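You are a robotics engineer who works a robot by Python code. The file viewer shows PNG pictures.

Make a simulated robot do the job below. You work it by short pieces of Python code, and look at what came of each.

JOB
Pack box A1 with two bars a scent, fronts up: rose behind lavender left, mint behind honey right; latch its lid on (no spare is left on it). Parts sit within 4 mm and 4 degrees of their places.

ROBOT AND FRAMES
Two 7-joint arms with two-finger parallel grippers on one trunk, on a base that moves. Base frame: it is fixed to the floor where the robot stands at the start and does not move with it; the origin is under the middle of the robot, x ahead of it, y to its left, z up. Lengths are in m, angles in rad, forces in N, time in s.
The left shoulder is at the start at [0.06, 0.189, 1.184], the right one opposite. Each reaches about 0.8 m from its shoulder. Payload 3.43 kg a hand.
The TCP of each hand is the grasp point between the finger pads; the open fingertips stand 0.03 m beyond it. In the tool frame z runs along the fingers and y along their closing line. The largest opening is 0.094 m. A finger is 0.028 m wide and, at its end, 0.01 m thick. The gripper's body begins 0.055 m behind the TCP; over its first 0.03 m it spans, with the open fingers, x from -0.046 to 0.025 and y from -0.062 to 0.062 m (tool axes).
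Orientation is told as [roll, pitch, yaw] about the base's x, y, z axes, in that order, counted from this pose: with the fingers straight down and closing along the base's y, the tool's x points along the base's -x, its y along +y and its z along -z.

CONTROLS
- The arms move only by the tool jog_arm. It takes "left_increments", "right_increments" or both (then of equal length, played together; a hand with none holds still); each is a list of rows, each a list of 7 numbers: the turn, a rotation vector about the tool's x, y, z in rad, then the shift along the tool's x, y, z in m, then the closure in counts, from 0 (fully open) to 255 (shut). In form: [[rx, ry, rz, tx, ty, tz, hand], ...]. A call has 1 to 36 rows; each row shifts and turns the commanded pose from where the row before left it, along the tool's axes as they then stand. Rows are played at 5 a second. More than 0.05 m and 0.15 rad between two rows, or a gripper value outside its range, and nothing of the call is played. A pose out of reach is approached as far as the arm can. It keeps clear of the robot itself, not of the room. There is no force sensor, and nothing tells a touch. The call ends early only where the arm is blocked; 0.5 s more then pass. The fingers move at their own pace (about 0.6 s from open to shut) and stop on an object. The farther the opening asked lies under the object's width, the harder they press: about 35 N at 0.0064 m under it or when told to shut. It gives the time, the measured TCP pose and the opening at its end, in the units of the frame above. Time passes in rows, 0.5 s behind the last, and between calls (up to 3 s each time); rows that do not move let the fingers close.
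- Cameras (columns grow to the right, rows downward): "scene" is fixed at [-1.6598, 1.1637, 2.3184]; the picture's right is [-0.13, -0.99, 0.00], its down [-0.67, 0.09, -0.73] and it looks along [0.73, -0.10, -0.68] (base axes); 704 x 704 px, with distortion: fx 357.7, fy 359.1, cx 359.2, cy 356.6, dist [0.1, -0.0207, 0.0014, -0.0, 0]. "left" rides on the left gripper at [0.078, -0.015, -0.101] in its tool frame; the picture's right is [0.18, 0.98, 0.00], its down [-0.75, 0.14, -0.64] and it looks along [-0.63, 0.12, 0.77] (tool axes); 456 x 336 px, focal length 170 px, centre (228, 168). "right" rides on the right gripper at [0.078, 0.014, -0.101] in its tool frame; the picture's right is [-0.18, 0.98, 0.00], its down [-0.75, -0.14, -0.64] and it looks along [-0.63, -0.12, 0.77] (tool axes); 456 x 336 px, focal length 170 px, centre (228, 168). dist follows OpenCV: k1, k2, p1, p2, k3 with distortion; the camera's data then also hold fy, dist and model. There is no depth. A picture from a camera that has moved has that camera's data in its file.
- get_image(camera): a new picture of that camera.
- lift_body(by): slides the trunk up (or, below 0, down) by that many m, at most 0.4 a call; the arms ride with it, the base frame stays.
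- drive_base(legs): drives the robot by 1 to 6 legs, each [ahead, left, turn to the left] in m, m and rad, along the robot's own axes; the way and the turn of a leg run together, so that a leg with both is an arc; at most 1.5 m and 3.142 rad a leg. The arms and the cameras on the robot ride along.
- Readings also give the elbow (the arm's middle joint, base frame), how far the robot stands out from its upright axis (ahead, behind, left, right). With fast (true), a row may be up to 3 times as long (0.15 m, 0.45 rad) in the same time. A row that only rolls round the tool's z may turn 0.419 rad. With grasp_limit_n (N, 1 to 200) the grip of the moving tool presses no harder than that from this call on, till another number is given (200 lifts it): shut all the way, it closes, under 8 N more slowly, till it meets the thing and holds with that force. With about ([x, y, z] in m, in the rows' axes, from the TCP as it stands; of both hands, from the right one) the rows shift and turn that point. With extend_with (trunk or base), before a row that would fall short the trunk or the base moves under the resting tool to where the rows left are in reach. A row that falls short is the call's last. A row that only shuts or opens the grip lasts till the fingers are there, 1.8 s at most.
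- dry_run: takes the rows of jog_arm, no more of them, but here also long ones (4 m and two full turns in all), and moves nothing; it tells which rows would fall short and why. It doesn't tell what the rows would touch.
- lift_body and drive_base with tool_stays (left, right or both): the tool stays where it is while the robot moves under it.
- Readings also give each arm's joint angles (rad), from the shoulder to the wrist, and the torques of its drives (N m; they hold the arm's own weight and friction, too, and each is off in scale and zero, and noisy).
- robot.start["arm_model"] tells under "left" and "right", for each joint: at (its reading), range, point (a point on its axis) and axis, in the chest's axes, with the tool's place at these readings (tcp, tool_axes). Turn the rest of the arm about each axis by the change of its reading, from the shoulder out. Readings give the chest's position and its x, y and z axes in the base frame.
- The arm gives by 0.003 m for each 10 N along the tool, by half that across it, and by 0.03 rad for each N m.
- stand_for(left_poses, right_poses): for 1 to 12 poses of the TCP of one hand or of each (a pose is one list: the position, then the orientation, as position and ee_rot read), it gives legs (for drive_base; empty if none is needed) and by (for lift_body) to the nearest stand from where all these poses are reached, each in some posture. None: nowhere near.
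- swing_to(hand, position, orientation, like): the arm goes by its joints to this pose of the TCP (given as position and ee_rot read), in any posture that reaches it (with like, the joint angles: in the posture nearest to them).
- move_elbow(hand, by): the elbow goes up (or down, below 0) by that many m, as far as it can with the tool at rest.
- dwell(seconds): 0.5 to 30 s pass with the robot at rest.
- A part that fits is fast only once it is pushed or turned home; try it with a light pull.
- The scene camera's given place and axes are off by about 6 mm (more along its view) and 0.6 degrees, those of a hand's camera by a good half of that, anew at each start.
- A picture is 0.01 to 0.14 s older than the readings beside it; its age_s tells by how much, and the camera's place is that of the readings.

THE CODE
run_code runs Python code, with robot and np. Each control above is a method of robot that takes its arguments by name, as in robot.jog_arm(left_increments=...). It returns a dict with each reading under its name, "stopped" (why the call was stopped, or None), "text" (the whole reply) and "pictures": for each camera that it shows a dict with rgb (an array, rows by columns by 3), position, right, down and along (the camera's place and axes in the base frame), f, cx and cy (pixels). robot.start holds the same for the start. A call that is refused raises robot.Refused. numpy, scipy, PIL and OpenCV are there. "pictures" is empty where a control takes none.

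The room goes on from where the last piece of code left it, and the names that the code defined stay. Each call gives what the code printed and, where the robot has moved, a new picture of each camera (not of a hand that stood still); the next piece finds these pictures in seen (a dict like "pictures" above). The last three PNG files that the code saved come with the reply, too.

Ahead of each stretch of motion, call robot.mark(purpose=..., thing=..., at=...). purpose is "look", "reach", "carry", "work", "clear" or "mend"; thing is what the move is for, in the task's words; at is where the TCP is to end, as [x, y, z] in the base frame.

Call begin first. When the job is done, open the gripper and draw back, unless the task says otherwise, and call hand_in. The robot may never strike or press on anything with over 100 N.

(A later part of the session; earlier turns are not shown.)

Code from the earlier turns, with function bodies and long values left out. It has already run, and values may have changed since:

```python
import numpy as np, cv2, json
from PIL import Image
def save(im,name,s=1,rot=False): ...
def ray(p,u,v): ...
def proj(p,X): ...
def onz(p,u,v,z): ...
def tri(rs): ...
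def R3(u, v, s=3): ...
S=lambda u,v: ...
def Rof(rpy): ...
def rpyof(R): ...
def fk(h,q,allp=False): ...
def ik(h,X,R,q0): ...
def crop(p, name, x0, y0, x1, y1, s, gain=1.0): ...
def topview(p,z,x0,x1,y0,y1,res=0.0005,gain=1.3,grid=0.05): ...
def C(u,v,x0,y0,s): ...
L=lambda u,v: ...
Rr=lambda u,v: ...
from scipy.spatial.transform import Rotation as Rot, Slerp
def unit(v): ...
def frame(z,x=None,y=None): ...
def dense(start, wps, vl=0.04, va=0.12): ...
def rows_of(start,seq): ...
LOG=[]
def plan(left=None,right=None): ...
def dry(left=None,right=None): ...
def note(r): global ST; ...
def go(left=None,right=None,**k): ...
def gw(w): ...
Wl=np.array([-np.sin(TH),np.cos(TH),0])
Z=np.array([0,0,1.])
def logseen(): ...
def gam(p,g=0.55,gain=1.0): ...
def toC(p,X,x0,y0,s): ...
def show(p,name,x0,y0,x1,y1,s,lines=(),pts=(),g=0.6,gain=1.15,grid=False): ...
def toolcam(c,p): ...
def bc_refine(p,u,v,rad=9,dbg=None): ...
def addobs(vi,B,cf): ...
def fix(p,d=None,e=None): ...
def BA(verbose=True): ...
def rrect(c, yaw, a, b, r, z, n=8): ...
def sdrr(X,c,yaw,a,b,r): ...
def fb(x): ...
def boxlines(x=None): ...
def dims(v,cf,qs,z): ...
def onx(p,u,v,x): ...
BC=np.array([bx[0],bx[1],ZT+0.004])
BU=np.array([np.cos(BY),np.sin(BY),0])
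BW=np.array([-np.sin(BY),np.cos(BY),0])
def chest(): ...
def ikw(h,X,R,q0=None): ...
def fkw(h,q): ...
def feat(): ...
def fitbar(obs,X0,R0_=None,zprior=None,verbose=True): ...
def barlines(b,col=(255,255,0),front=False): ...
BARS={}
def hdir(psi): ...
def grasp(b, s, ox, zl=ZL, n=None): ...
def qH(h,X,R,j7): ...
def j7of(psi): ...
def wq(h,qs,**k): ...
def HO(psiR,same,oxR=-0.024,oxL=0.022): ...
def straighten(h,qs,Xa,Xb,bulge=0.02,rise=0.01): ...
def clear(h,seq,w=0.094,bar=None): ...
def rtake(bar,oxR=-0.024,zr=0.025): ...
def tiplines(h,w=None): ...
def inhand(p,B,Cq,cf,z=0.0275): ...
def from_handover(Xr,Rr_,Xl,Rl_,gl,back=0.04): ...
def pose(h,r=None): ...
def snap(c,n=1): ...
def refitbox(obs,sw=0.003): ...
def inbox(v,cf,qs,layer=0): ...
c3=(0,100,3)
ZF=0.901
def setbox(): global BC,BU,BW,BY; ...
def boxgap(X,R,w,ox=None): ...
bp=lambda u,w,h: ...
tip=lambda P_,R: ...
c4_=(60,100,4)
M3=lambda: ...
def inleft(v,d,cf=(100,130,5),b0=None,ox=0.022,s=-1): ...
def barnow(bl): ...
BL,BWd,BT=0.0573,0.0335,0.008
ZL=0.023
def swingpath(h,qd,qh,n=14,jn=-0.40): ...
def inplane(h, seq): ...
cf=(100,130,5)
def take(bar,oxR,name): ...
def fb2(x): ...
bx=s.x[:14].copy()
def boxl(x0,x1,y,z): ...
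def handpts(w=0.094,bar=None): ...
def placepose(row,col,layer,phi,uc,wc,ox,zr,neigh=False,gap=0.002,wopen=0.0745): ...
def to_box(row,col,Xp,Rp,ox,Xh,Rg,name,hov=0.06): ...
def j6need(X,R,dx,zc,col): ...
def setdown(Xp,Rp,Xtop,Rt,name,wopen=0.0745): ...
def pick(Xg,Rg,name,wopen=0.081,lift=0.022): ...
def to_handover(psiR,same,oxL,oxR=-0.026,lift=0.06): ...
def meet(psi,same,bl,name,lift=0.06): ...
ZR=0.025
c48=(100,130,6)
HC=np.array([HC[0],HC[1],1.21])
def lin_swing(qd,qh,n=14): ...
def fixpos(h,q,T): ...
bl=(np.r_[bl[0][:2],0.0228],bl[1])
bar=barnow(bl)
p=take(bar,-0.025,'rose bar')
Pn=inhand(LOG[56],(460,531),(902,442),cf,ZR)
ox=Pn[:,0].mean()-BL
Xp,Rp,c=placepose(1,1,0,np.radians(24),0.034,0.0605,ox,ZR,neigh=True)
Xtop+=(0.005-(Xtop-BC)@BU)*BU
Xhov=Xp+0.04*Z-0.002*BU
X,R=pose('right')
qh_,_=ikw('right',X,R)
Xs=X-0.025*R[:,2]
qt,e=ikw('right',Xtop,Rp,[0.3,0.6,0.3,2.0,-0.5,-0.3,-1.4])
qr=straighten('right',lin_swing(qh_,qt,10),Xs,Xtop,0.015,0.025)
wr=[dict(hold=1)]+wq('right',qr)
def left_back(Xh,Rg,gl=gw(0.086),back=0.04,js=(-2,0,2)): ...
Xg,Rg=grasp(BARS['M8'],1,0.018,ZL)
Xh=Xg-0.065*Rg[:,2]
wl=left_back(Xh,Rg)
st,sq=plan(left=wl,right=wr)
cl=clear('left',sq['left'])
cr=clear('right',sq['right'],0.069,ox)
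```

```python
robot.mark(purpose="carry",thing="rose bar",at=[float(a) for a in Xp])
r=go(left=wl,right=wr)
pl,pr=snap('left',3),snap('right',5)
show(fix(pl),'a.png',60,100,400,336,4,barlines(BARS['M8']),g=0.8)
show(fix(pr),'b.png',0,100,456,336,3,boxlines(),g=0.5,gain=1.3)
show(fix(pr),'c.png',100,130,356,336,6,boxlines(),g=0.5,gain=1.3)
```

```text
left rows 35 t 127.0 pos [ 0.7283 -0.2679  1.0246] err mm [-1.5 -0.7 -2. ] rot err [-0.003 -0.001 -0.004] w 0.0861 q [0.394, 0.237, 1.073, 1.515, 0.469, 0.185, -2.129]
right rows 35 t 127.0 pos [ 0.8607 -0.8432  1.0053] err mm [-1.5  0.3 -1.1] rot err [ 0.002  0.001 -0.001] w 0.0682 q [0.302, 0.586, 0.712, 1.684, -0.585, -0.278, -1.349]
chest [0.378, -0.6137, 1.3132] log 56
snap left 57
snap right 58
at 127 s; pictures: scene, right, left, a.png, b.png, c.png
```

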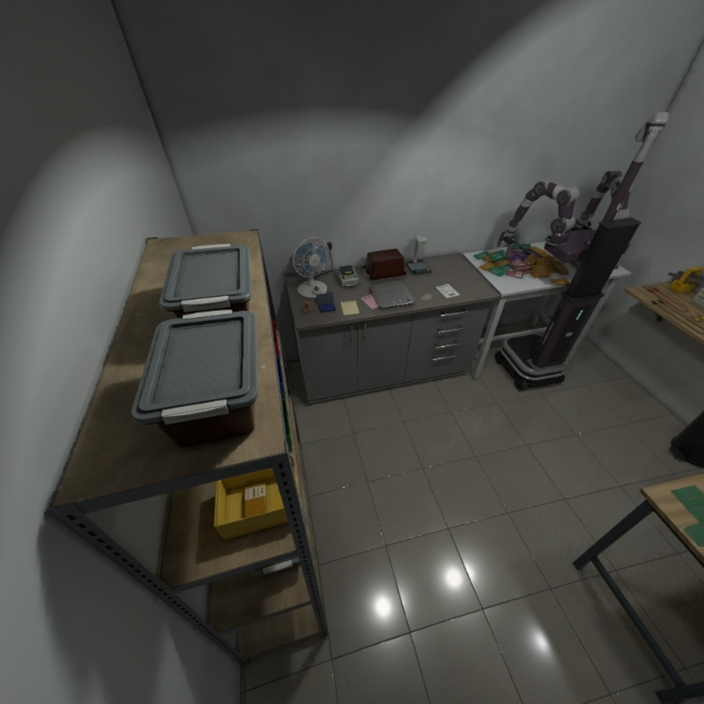

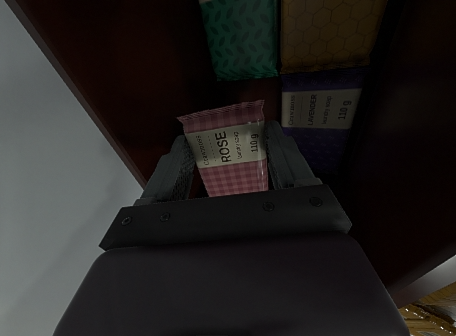

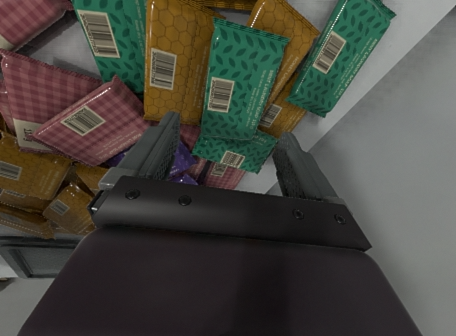

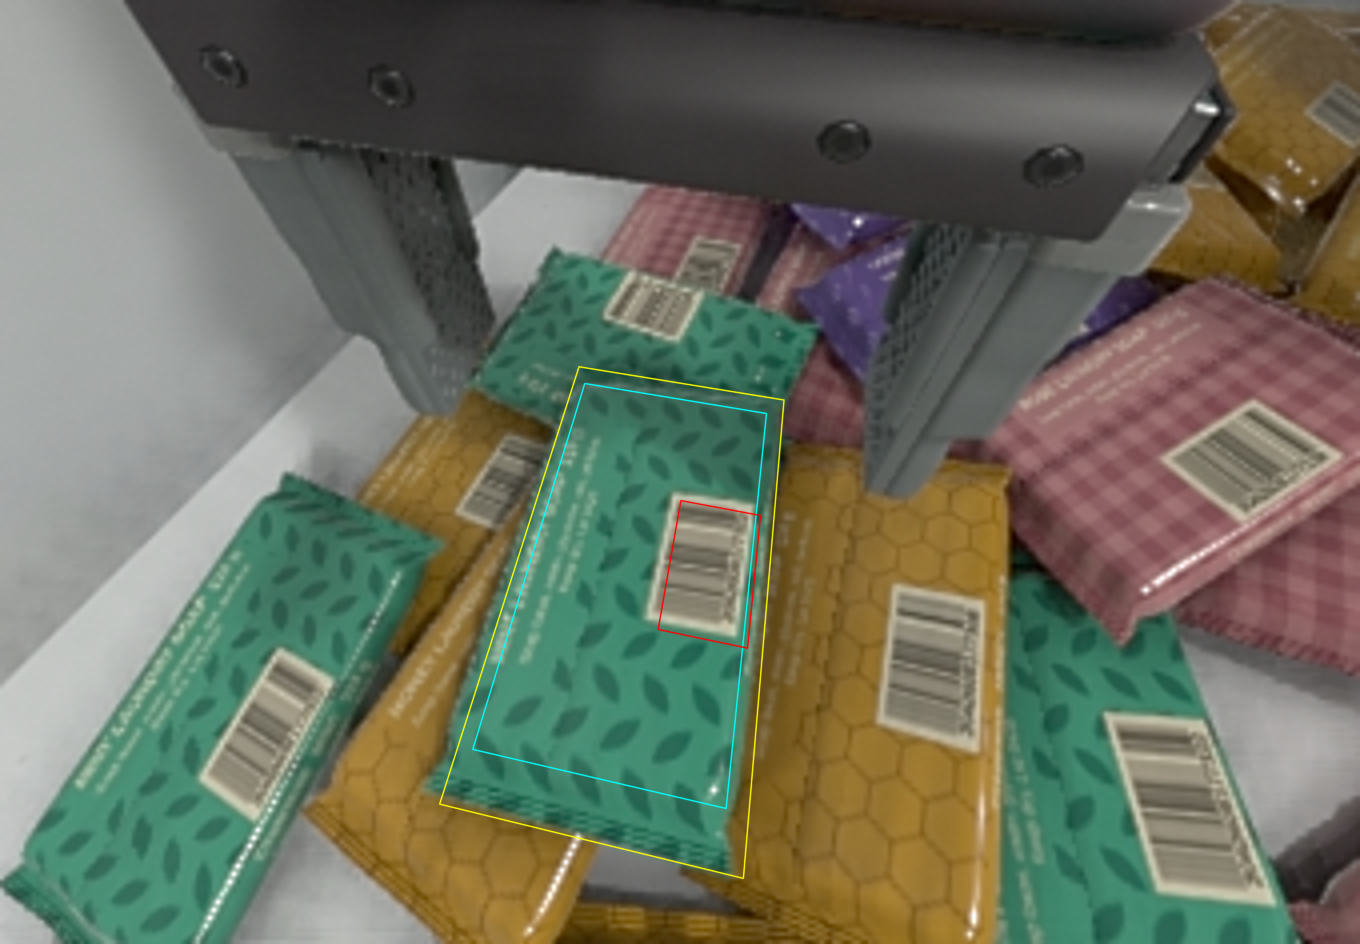

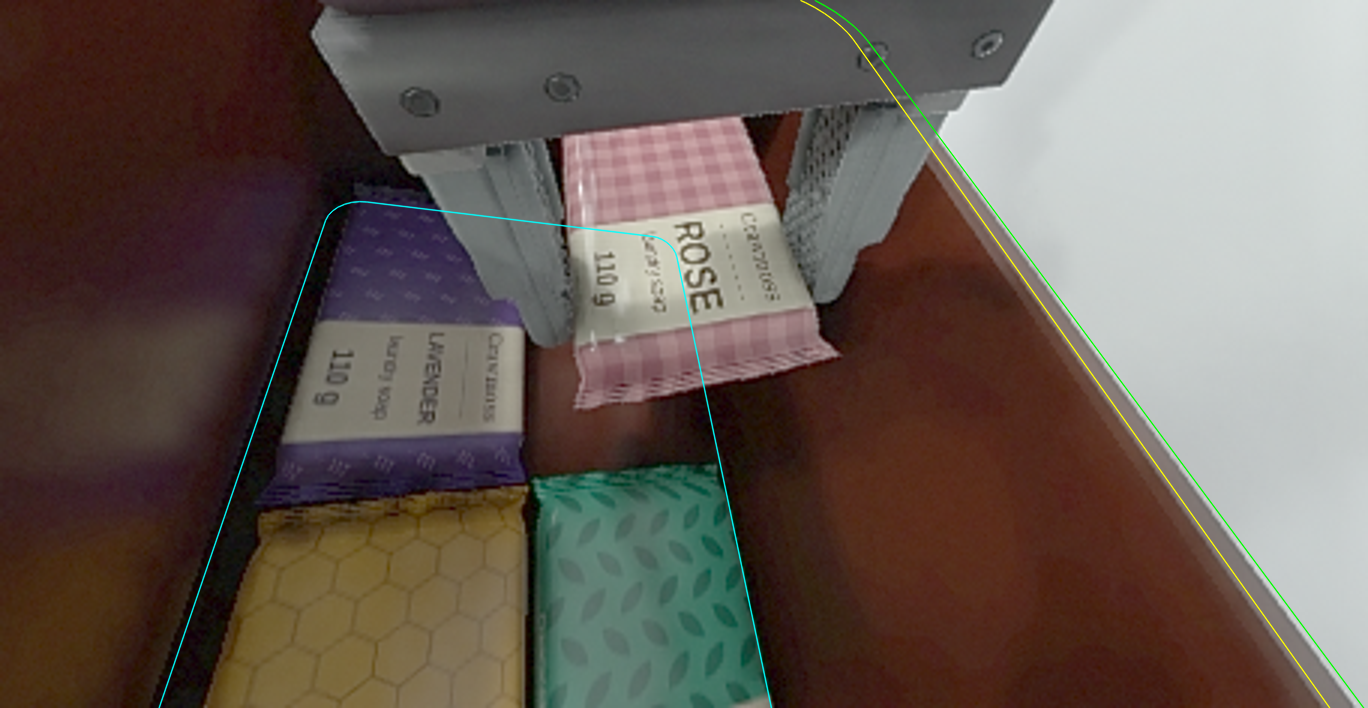

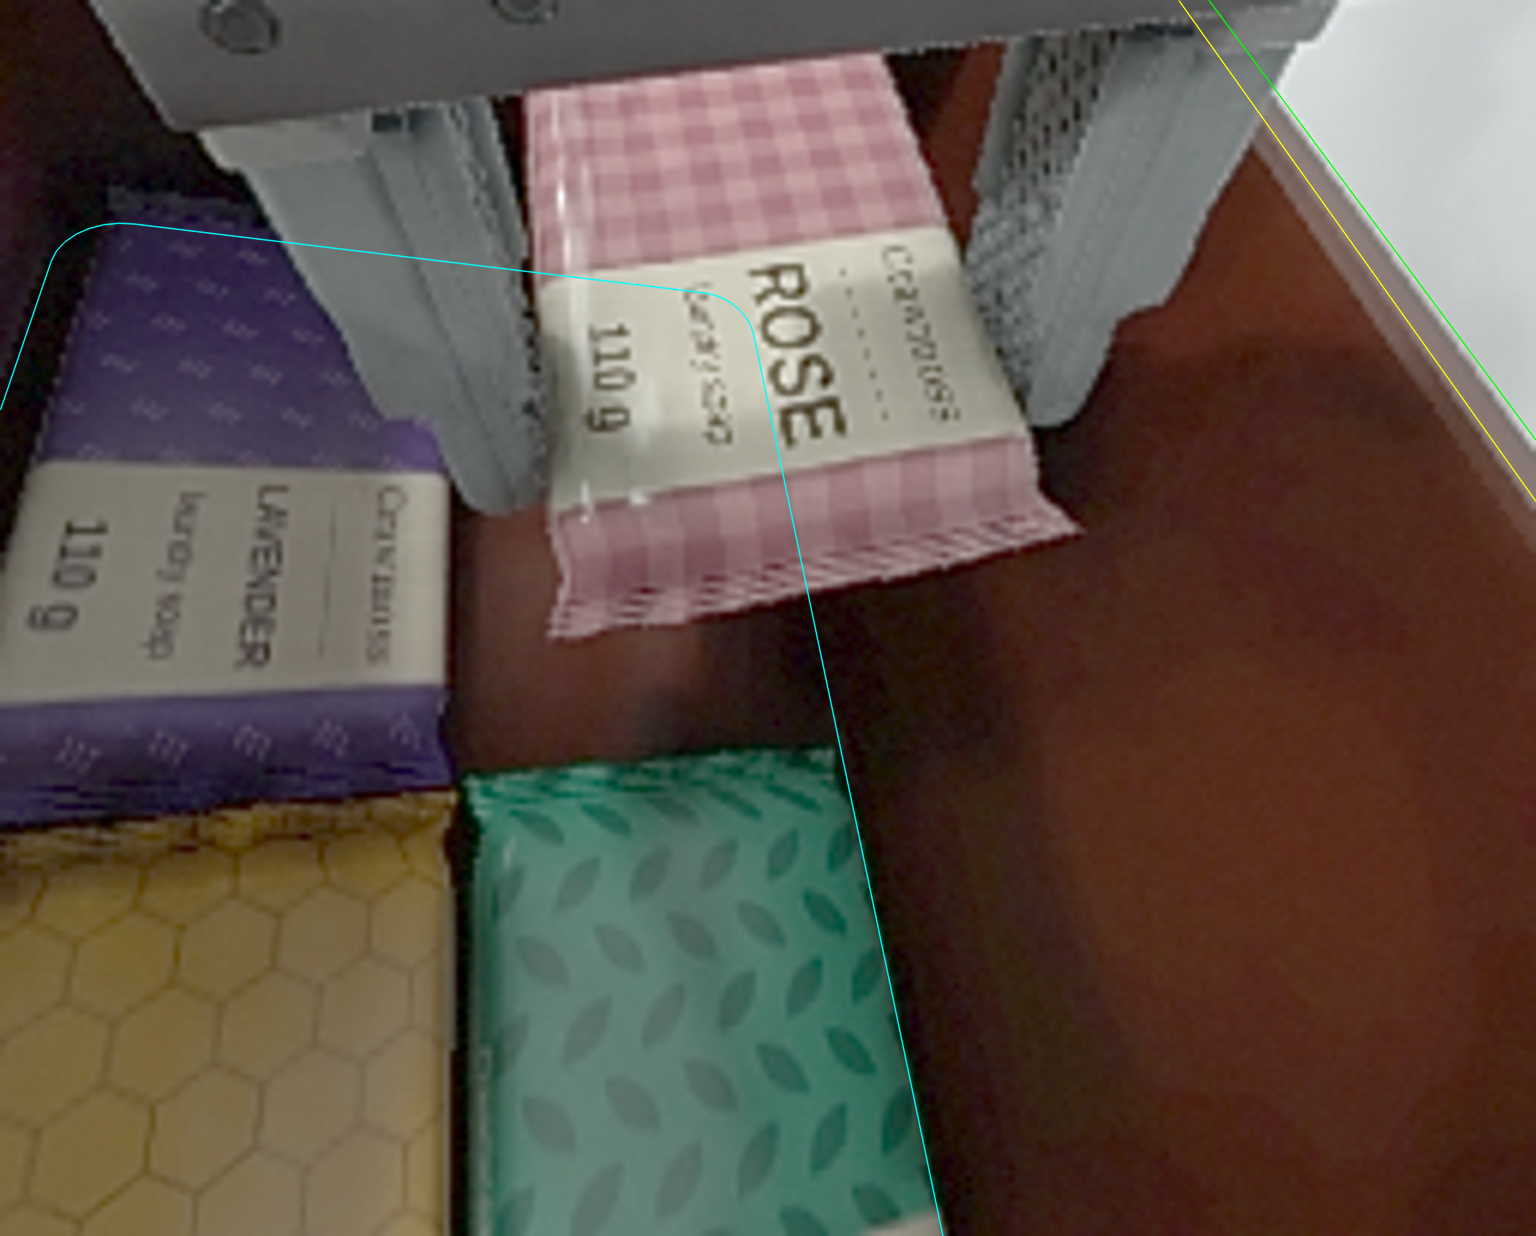

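```python
inbox(58,c48,[(465,773),(835,747),(452,785),(449,500),(108,186),(449,650)])
p=fix(LOG[58])
for q in[(1290,108),(1530,452),(1255,150),(1530,540)]:
    Q=onz(p,*C(*q,*c48),bx[3])-BC;print((Q@BU*1000).round(1),(Q@BW*1000).round(1))
X,R=pose('right');print('cmd err',((X-Xhov)@M3()*1000).round(1), 'bar c',((X+R@[ox,0,ZR]-BC)@M3()*1000).round(1))
```

```text
u,w mm [[2.3, 4.4], [71.8, 3.4], [0.2, 2.8], [-1.1, 52.6], [-70.6, 120.7], [-0.6, 24.3]]
101.6 57.4
98.1 -2.9
84.4 43.9
85.7 -13.9
cmd err [-0.6  1.2 -1.7] bar c [31.4 61.8 80.9]
at 127 s; pictures: none, as the robot has not moved
```

```python
def boxtop(p,h,res=0.0003,uw=(0.115,0.155),g=0.55,gain=1.3,grid=True,extra=()):
    us=np.arange(uw[0],-uw[0],-res);ws=np.arange(uw[1],-uw[1],-res)
    Wg,Ug=np.meshgrid(ws,us)
    P_=BC+Ug.ravel()[:,None]*BU+Wg.ravel()[:,None]*BW+h*Z
    uv=proj(p,P_).reshape(Ug.shape+(2,)).astype(np.float32)
    im=cv2.remap(np.ascontiguousarray(gam(p,g,gain)['rgb']),uv[...,0],uv[...,1],cv2.INTER_CUBIC)
    T=lambda u,w:(int(round((uw[1]-w)/res*8)),int(round((uw[0]-u)/res*8)))
    if grid:
        for su in(1,-1):
            for sw in(1,-1):
                pts=np.array([T(su*0.0365+a*0.0345,sw*0.058+b*BL) for a,b in((1,1),(1,-1),(-1,-1),(-1,1))])
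                cv2.polylines(im,[pts.astype(np.int32)],True,(255,255,0),1,cv2.LINE_AA,3)
    return im
print(BC,ZF)
Image.fromarray(boxtop(fix(LOG[51]),BT,res=0.00025,uw=(0.1,0.14))).save('a.png')
Image.fromarray(boxtop(fix(LOG[58]),BT,res=0.00025,uw=(0.1,0.14))).save('b.png')
```

```text
[ 0.8472 -0.8831  0.901 ] 0.901
at 127 s; pictures: a.png, b.png
```

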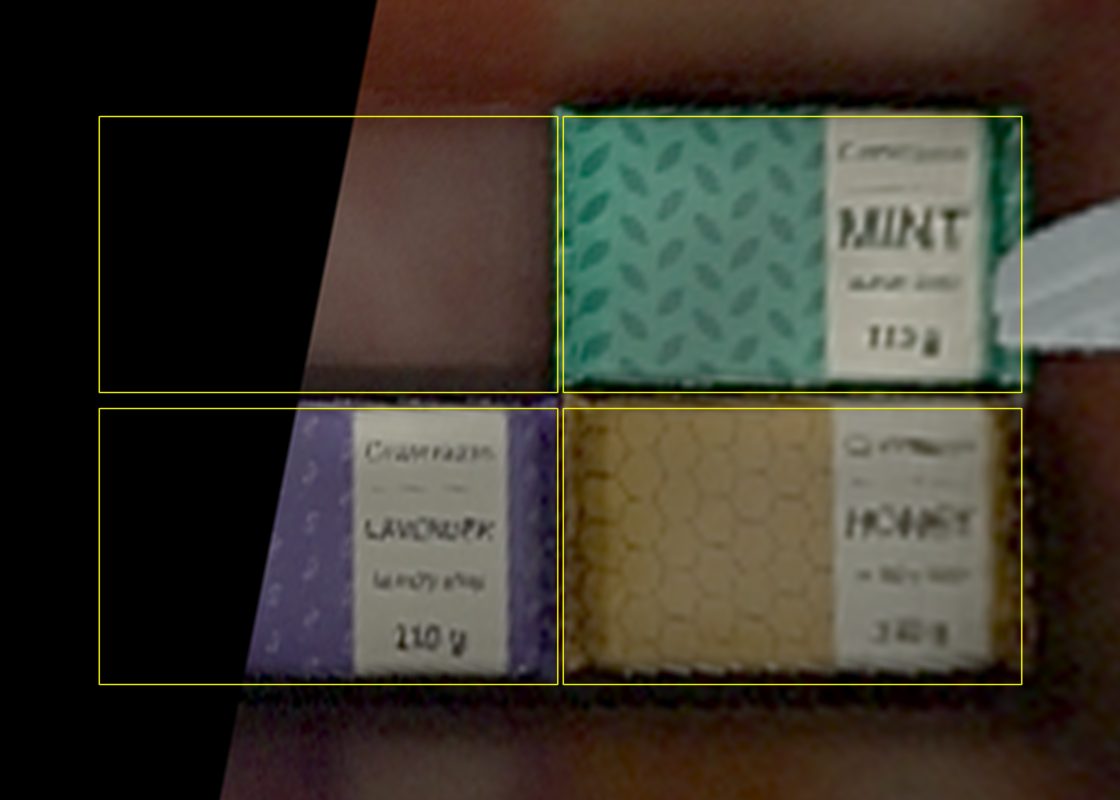

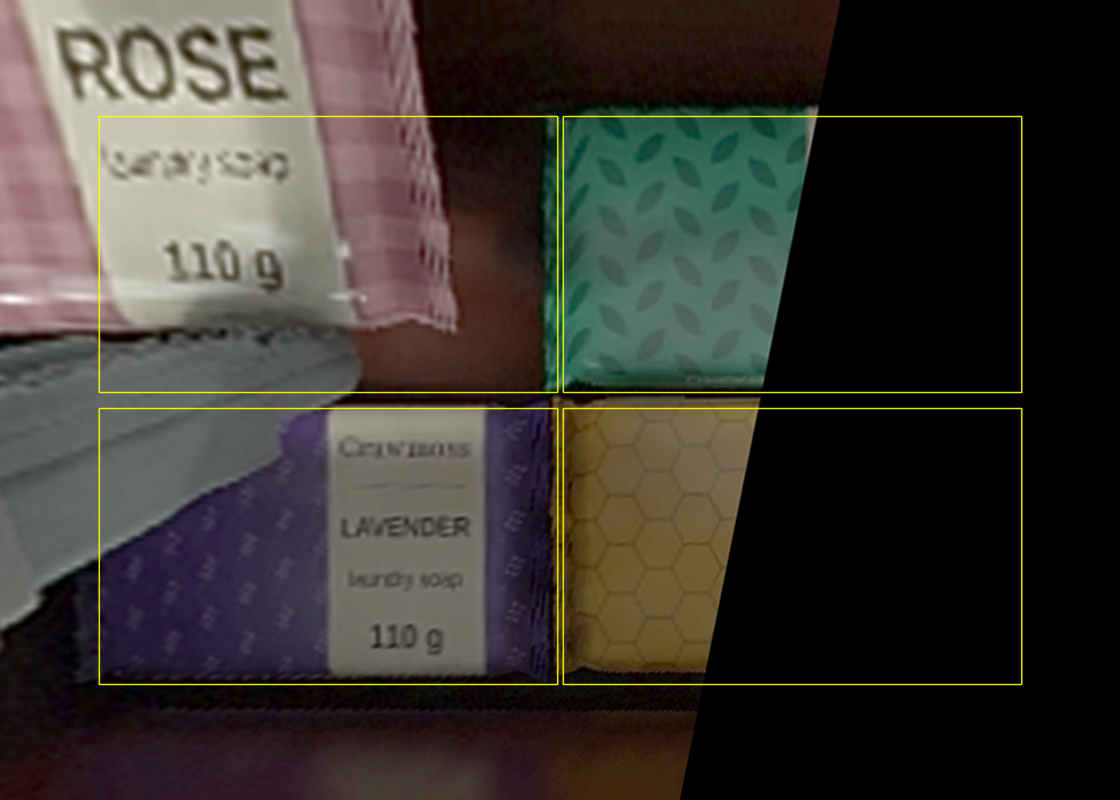

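```python
Xp,Rp,c=placepose(1,1,0,np.radians(24),0.0338,0.0595,ox,ZR,neigh=True)
print(boxgap(Xp,Rp,0.0745,ox))
Rt=frame(-Z*np.cos(np.radians(22))+BU*np.sin(np.radians(22)),x=-BW)
setdown(Xp,Rp,Xtop,Rp,'rose bar')
Image.fromarray(boxtop(fix(LOG[-1]),BT,res=0.00025,uw=(0.1,0.14))).save('c.png')
```

```text
bar centre height 0.0426 free fall 0.0212
[[3.3, 48.1, 18.8], [12.7, 1.7, 21.2]]
right rows 4 t 128.3 pos [ 0.8643 -0.8446  0.9669] err mm [ 0.2 -0.4  0.5] rot err [ 0.002  0.001 -0.001] w 0.0682 q [0.305, 0.693, 0.761, 1.564, -0.524, -0.309, -1.414]
chest [0.378, -0.6137, 1.3132] log 58
snap right 59
at [ 0.7 -0.2  0.2]
right rows 2 t 128.8 pos [ 0.8643 -0.8443  0.9671] err mm [-0.6 -0.   0.4] rot err [-0.001  0.     0.   ] w 0.0742 q [0.304, 0.693, 0.759, 1.564, -0.525, -0.307, -1.412]
chest [0.3778, -0.6137, 1.3132] log 59
snap right 60
rows [7]
every row is in reach
right rows 7 t 130.7 pos [ 0.8436 -0.8469  1.126 ] err mm [-2.  -0.3  1. ] rot err [-0.001 -0.002 -0.005] w 0.0742 q [0.325, 0.436, 0.288, 2.115, -1.049, -0.182, -0.892]
chest [0.3775, -0.6145, 1.323] log 60
snap right 61
at 131 s; pictures: scene, right, a.png, b.png, c.png
```

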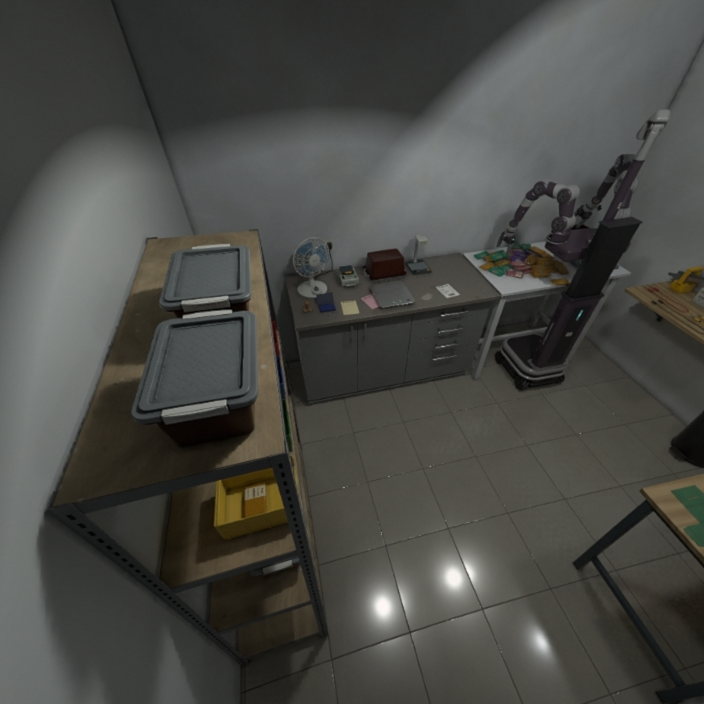

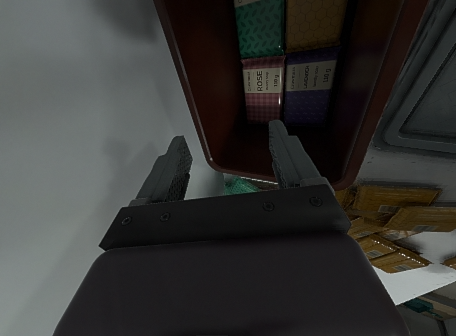

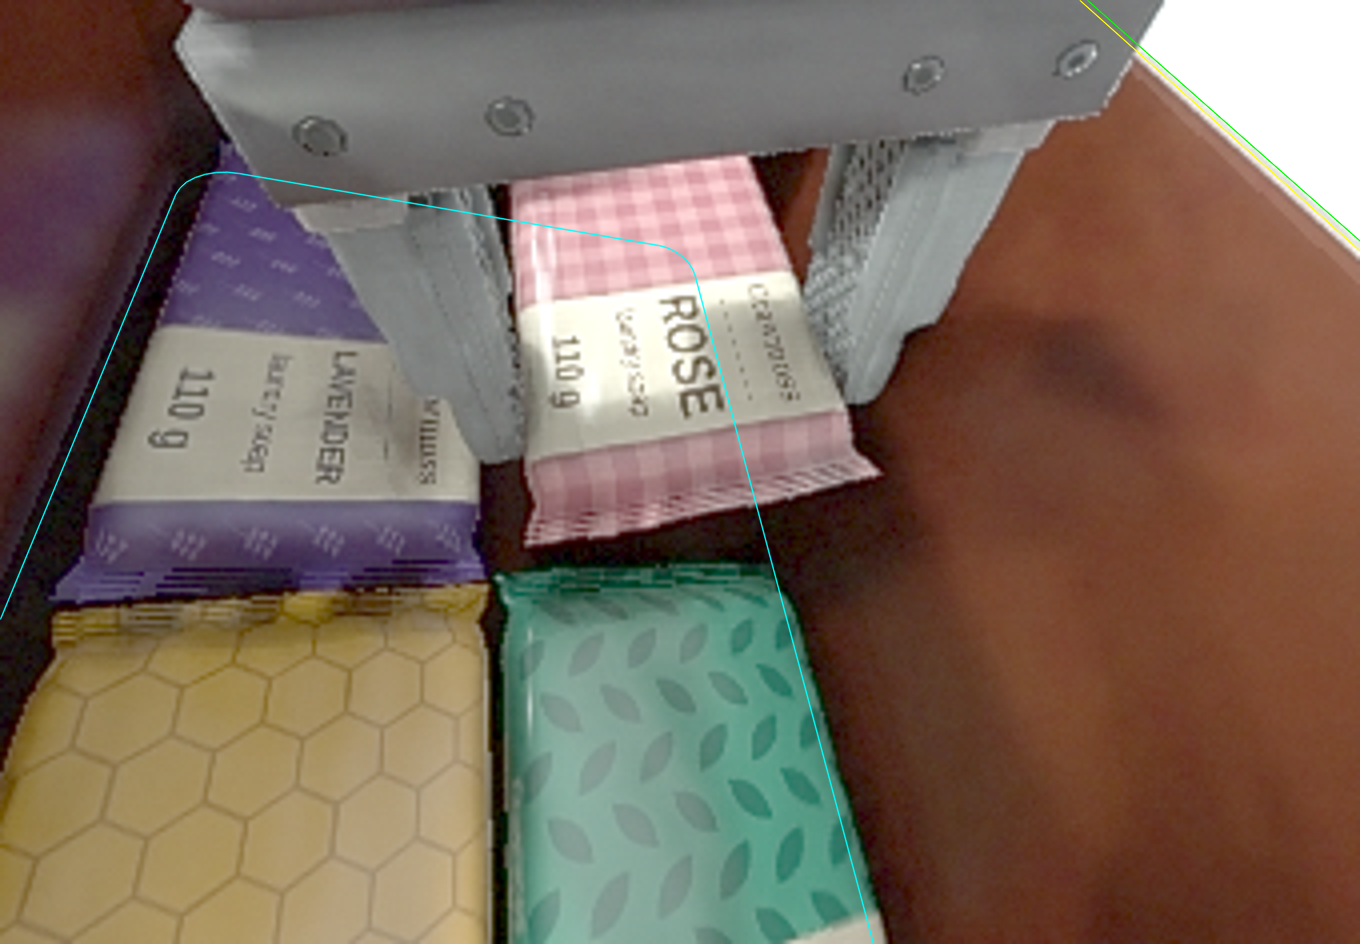

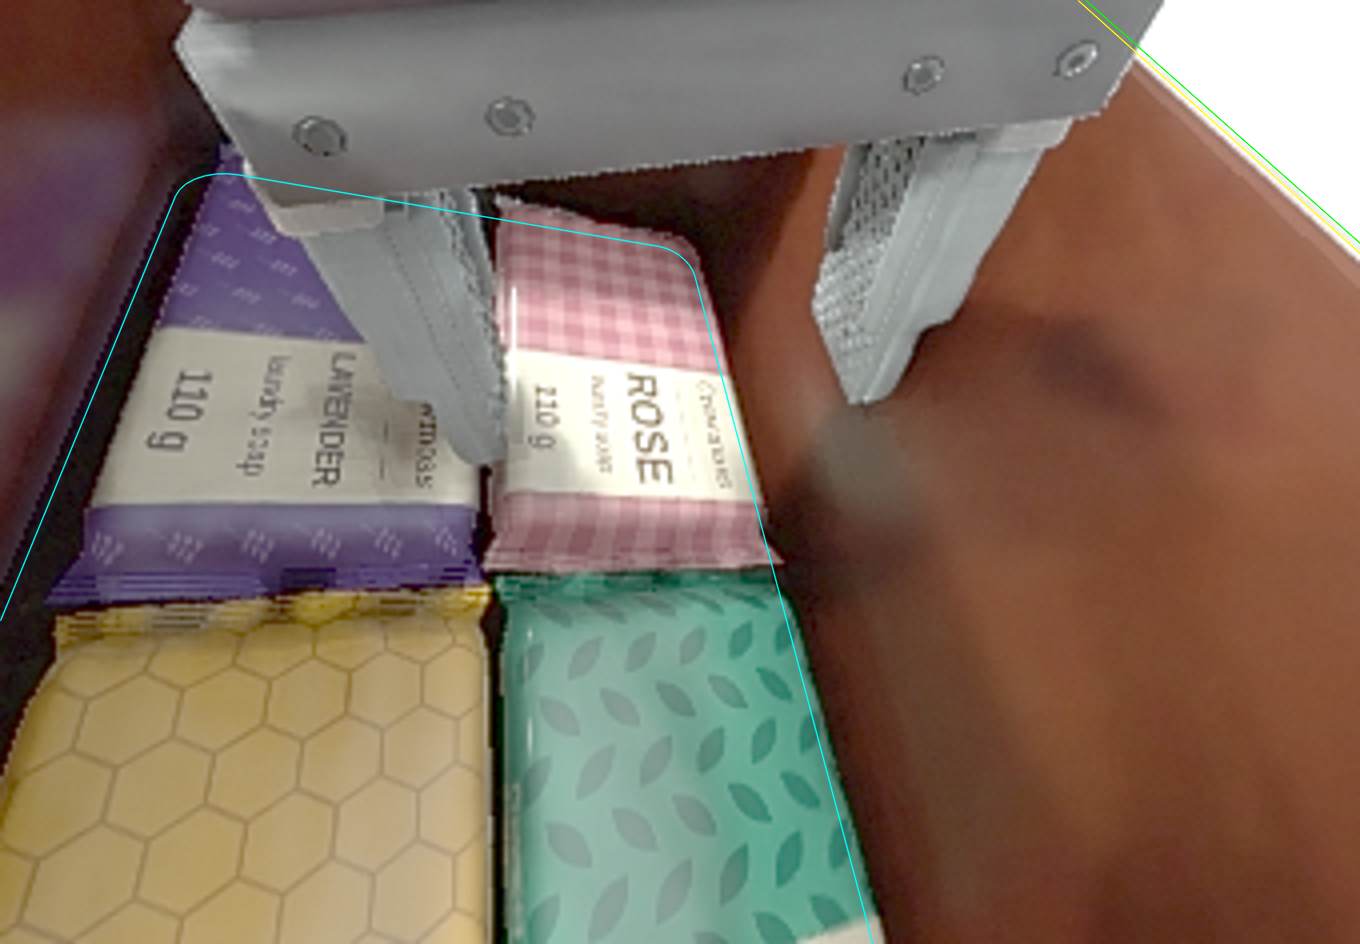

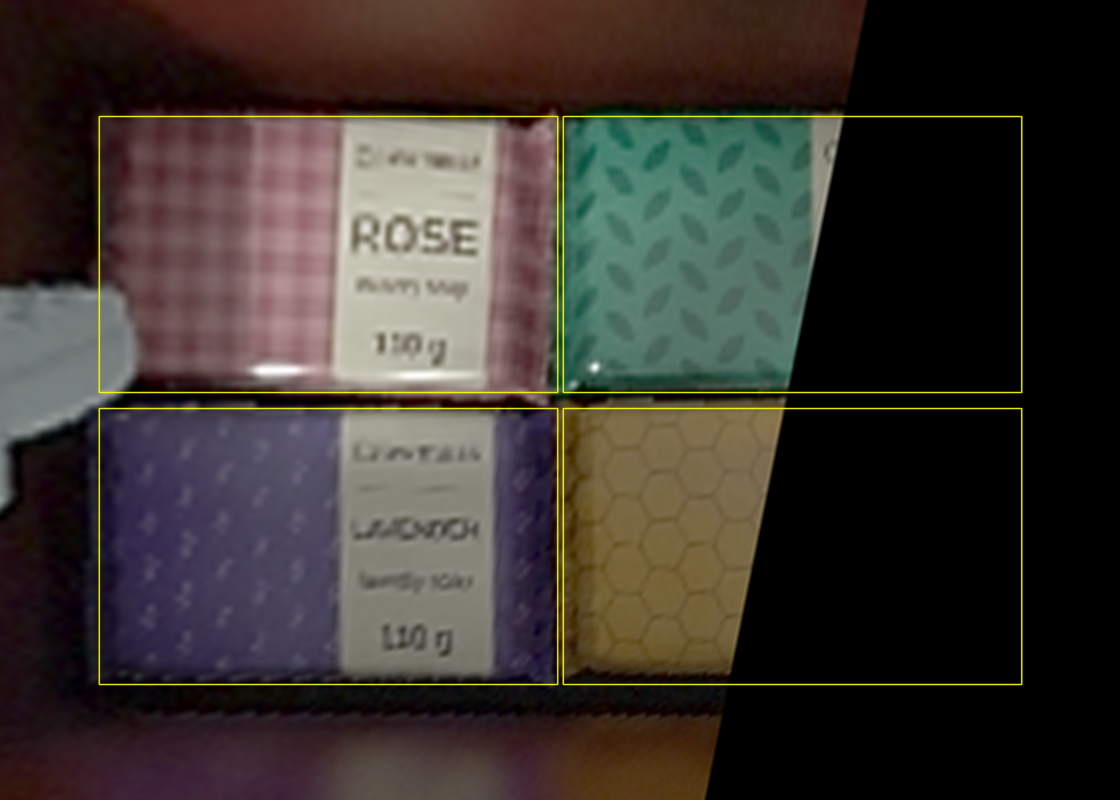

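```python
o57=(57,c4_,dict(B=(734,872),C=(427,790),a=(756,505),b=(740,638),c=(647,620),d=(674,492)))
o35=(35,c3,dict(A=(529,397),D=(304,404),a=(502,528),b=(487,681),c=(390,696),d=(418,533)))
b1=fitbar([o57],*BARS['M8']);b2=fitbar([o57,o35],*BARS['M8'])
BARS['M8']=b2
# neighbours: honey on the near side, honey on the far side, mint under its far end
bn=fitbar([(57,c4_,dict(A=(1010,466),a=(987,598),b=(979,752),c=(877,722),d=(893,586)))],[0.68,-0.25,0.92],b2[1])
bf=fitbar([(57,c4_,dict(A=(303,806)))],[0.78,-0.22,0.92],b2[1],verbose=False) if False else None
Xg,Rg=grasp(b2,1,0.018,ZL)
def fingerlines(X,R,w=0.081):
    return [(np.array([(a*0.014,s*(w/2+t),0.03) for a,t in((1,0),(1,0.01),(-1,0.01),(-1,0),(1,0))])@R.T+X,(255,0,255)) for s in(1,-1)]
show(fix(LOG[57]),'a.png',100,130,360,336,5,barlines(b2)+barlines(bn,(0,255,0))+fingerlines(Xg,Rg),g=0.8)
show(fix(LOG[35]),'b.png',0,160,280,336,5,barlines(b2)+fingerlines(Xg,Rg),g=0.8)
print('tips',[(Xg+Rg@[0,s*0.045,0.03]).round(4) for s in(1,-1)])
print('tips over near honey',[(bn[1].T@(Xg+Rg@[0,s*0.045,0.03]-bn[0])).round(4) for s in(1,-1)])
```

```text
c [ 0.7388 -0.2507  0.942 ] x [-0.375  0.926 -0.046] y [-0.921 -0.378 -0.098] n [-0.108  0.005  0.994] sd [0.6 0.4 1.5] [1.8 3.4 0.8] res 0.7 0.43
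c [ 0.7368 -0.2517  0.943 ] x [-0.362  0.932 -0.023] y [-0.928 -0.362 -0.083] n [-0.086 -0.009  0.996] sd [0.5 0.3 1.3] [1.7 1.8 0.5] res 4.5 1.92
c [ 0.6807 -0.2661  0.9207] x [-0.249  0.968 -0.023] y [-0.919 -0.228  0.322] n [0.306 0.101 0.947] sd [0.9 1.5 3.3] [2.5 4.  0.7] res 1.2 0.59
tips [array([ 0.7857, -0.2521,  0.9402]), array([ 0.7021, -0.2847,  0.9326])]
tips over near honey [array([-0.0129, -0.0935,  0.052 ]), array([-0.0236, -0.0116,  0.016 ])]
at 131 s; pictures: a.png, b.png
```

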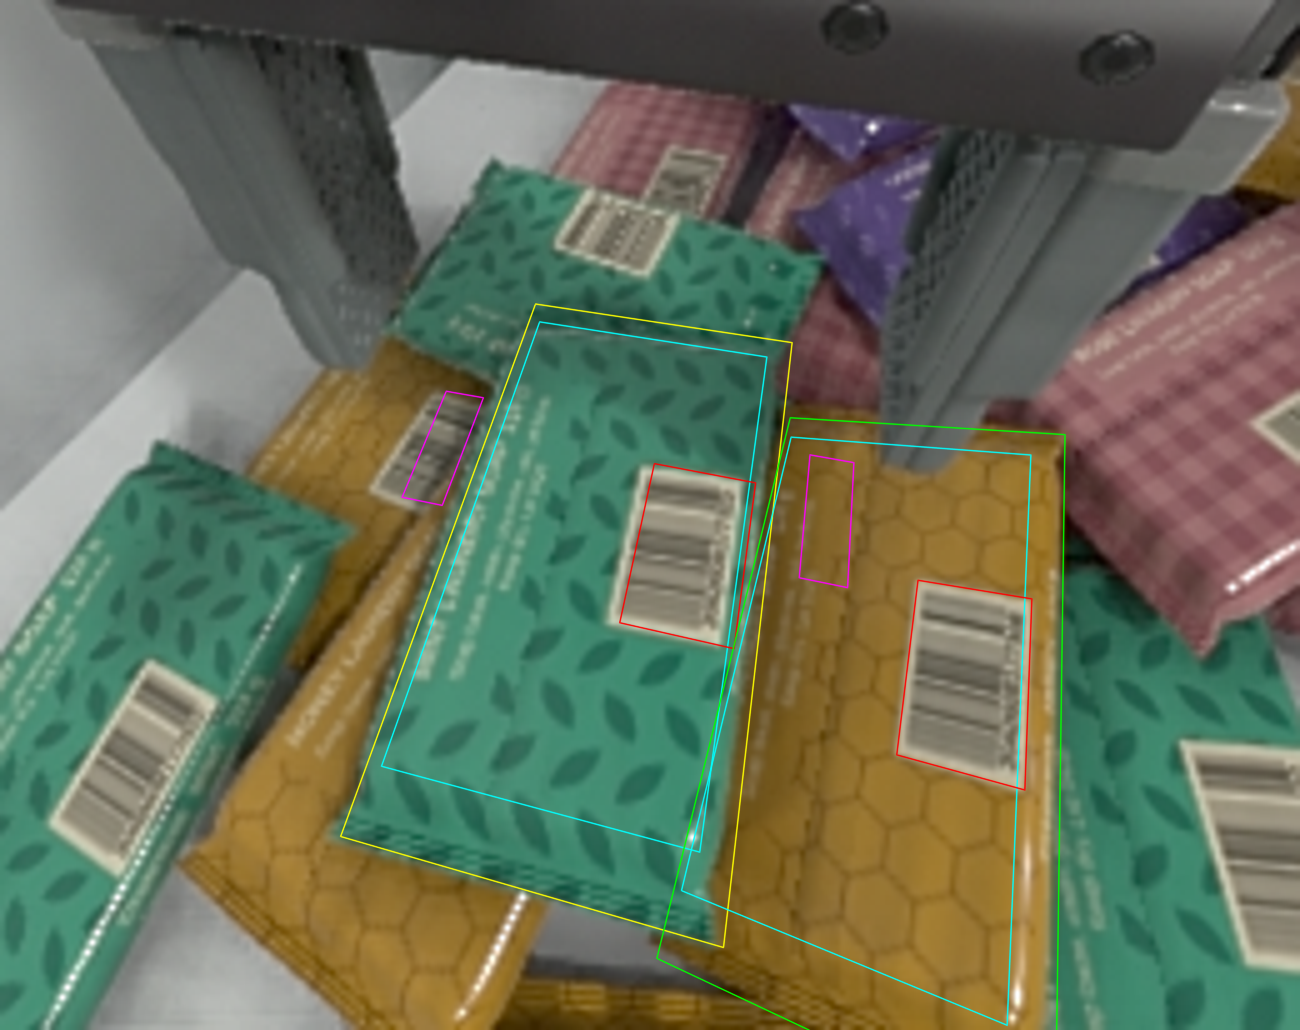

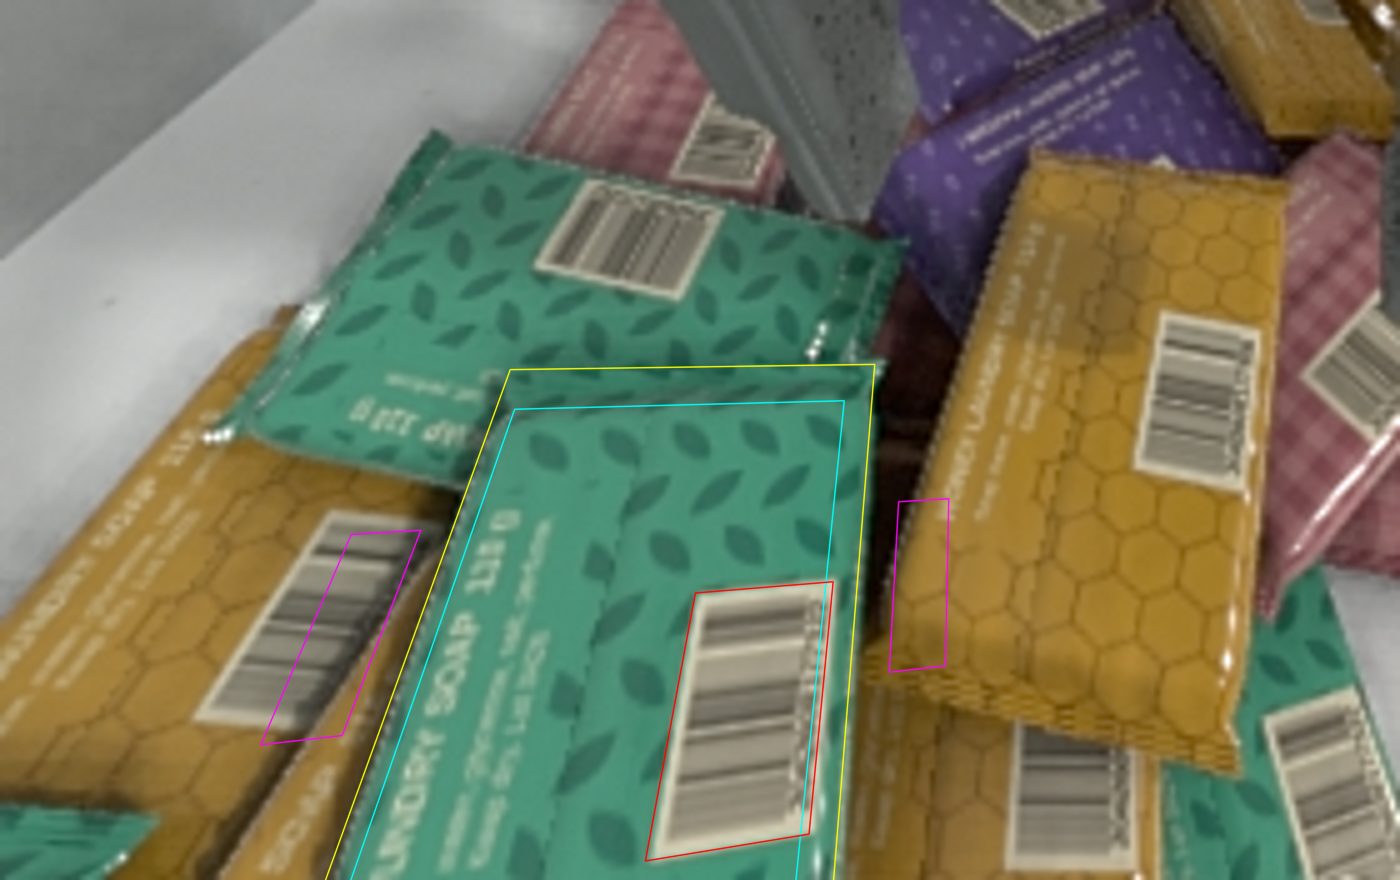

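```python
b=((b1[0]*2+b2[0])/3,Rot.from_matrix(np.array([b1[1],b1[1],b2[1]])).mean().as_matrix())
Xg,Rg=grasp(b,1,0.018,0.0238);print(Xg)
r=dry(left=[dict(X=Xg-0.03*Rg[:,2],R=Rg,g=gw(0.081),v=0.025),dict(X=Xg,v=0.018,stop=1)]);assert 'every row' in r['text']
pick(Xg,Rg,'mint bar')
```

```text
[ 0.7424 -0.2677  0.9667]
rows [5]
every row is in reach
left rows 8 t 132.8 pos [ 0.7428 -0.2681  0.9675] err mm [ 0.4 -0.4  0.8] rot err [0.005 0.    0.006] w 0.0681 q [0.349, 0.586, 0.93, 1.405, 0.305, 0.133, -1.943]
chest [0.3775, -0.6142, 1.3231] log 61
left rows 4 t 134.0 pos [ 0.7408 -0.2671  0.9894] err mm [0.2 1.1 0. ] rot err [-0.  0.  0.] w 0.0681 q [0.353, 0.52, 0.906, 1.475, 0.271, 0.155, -1.909]
chest [0.3779, -0.6142, 1.3231] log 61
snap left 62
at 134 s; pictures: scene, left, a.png
```

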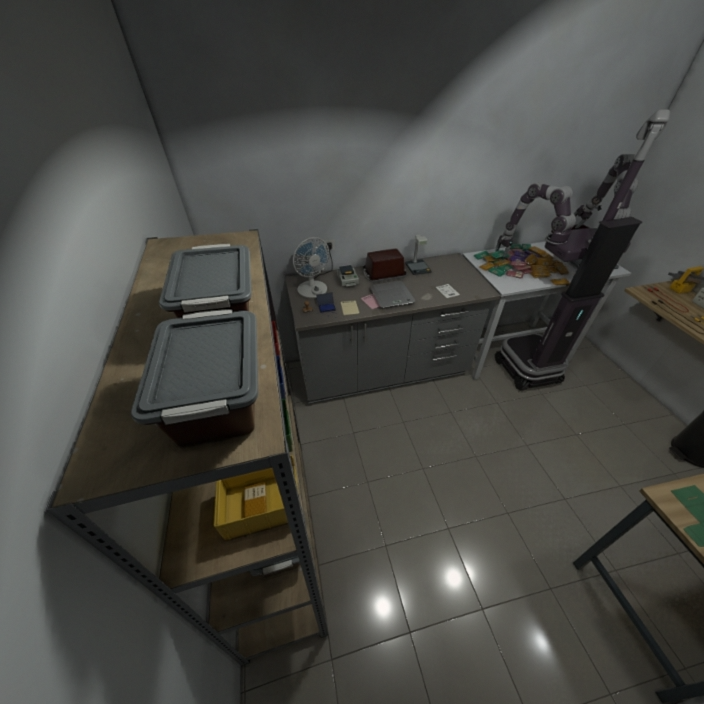

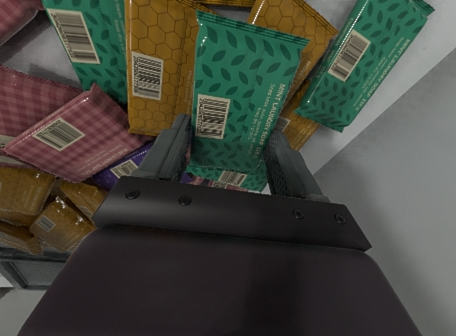

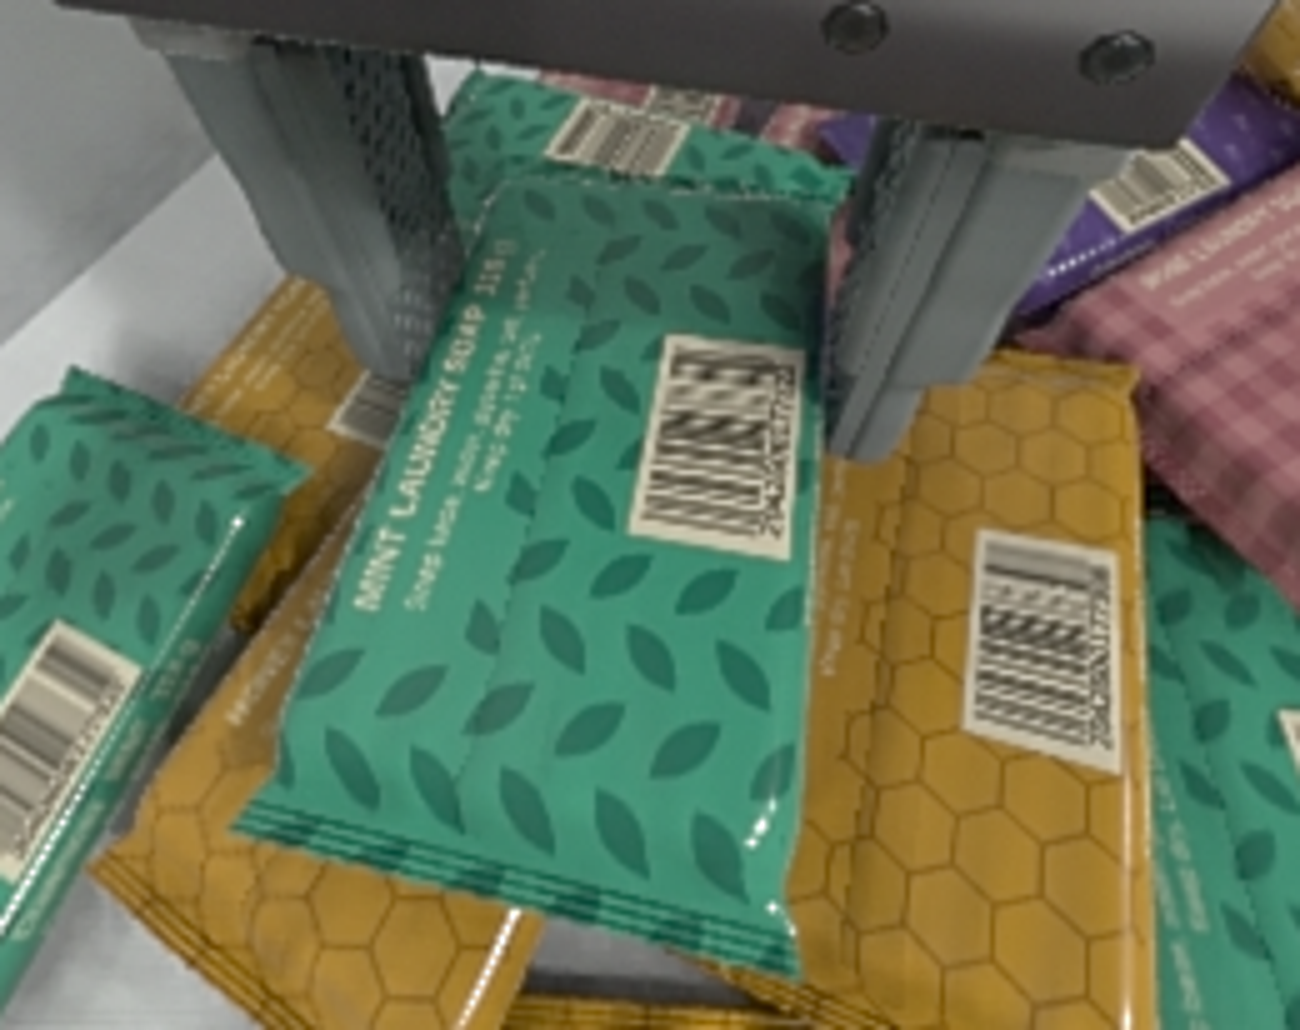

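```python
bl=inleft(62,dict(B=(802,982),C=(232,829),a=(806,351),b=(789,560),c=(627,534),d=(666,335)),ox=0.018,s=1)
HC=np.array([HC[0],HC[1],1.155])
def anypath(h,qd,qh):
    return swingpath(h,qd,qh) if qd[5]>0.02 else lin_swing(qd,qh,12)
def meet2(psi,same,bl,name,lift=0.05,run=True,bulgeL=0.03):
    XL,RL,XR,RR,jl,jr=HO(np.radians(psi),same,-0.026,abs(bl[0][0]))
    X,R=pose('left');Xu2=X+lift*Z
    qd,_=ikw('left',Xu2,R);qs=straighten('left',anypath('left',qd,qH('left',XL,RL,jl)),Xu2,XL,bulgeL)
    wl=wq('left',qs);wl[-1].update(X=XL,R=RL);wl[0]['v']=0.03
    X,R=pose('right')
    qd,_=ikw('right',X,R);XP=XR-0.05*Wl;qr=straighten('right',anypath('right',qd,qH('right',XP,RR,jr)),X,XP,0.02,0.02)
    wr=wq('right',qr[1:]);wr[-1].update(X=XP,R=RR)
    for w in wr:w['g']=gw(0.086)
    print('twist',round(qs[-1][4]+qs[-1][6]-qs[0][4]-qs[0][6],2),round(qr[-1][4]+qr[-1][6]-qr[0][4]-qr[0][6],2),'max j4',max(q[3] for q in qs+qr).round(2),'min j2',min(q[1] for q in qs+qr).round(2))
    st,sq=plan(left=wl,right=wr)
    cl=clear('left',sq['left'],bar=bl[0][0]);cr=clear('right',sq['right'])
    print('left min z',cl[:,0].round(3),'over box',cl[:,1].min().round(3),'right min z over box',cr[:,1].min().round(3),'depth',max(cl[:,2].max(),cr[:,2].max()).round(3))
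    dd=[np.linalg.norm((handpts(0.07,bl[0][0])@a[1].T+a[0])[:,None]-(handpts()@b[1].T+b[0])[None],axis=2).min() for a,b in zip(sq['left'],sq['right'])];print('hands apart',np.round(dd[-10:],3))
    r=dry(left=wl,right=wr);assert 'every row' in r['text'];assert cl[:,1].min()>1.055 and cr[:,1].min()>1.055
    if not run:return
    robot.mark(purpose="carry",thing=name+", to the right hand to turn it front up",at=[float(a) for a in wl[-1]['X']])
    r=go(left=wl,right=wr)
    pl,pr=snap('left',2),snap('right',2)
    bar=barnow(bl)
    show(fix(pl),'a.png',100,130,360,336,5,barlines(bar),g=0.8)
    show(fix(pr),'b.png',100,130,360,336,5,barlines(bar,front=True)+tiplines('left'),g=0.8)
    return bar
meet2(-110,True,bl,'mint bar',run=False)
```

```text
c [ 0.0194 -0.0005  0.025 ] x [ 0.999  0.008 -0.036] y [ 0.005 -0.997 -0.078] n [-0.036  0.077 -0.996] sd [0.4 0.4 0.8] [1.9 1.3 0.6] res 1.7 0.83
twist 1.21 1.2 max j4 2.18 min j2 0.25
left min z [0.96  0.985 1.007 1.017 1.025 1.033 1.042 1.049 1.05  1.052 1.055 1.059 1.064 1.071 1.07  1.07  1.071 1.073 1.075 1.08  1.084 1.089 1.095 1.094 1.092] over box 9.0 right min z over box 1.076 depth 0.516
hands apart [0.148 0.13  0.115 0.097 0.082 0.07  0.06  0.051 0.044 0.041]
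rows [25, 25]
left hand would fall short: row 7, 19, 20, 21, 22, 23, 24 (row 7: joint 2 at its end (1 is at the shoulder); short by 0.016 m and 0.087 rad; another posture of the arm reaches the last pose; with extend_with the robot looks for a place from which the rows are in reach)
Traceback (most recent call last):
  File "code78", line 28, in <module>
    meet2(-110,True,bl,'mint bar',run=False)
    ~~~~~^^^^^^^^^^^^^^^^^^^^^^^^^^^^^^^^^^^
  File "code78", line 19, in meet2
    r=dry(left=wl,right=wr);assert 'every row' in r['text'];assert cl[:,1].min()>1.055 and cr[:,1].min()>1.055
                                   ^^^^^^^^^^^^^^^^^^^^^^^^
AssertionError
at 134 s; pictures: scene
```

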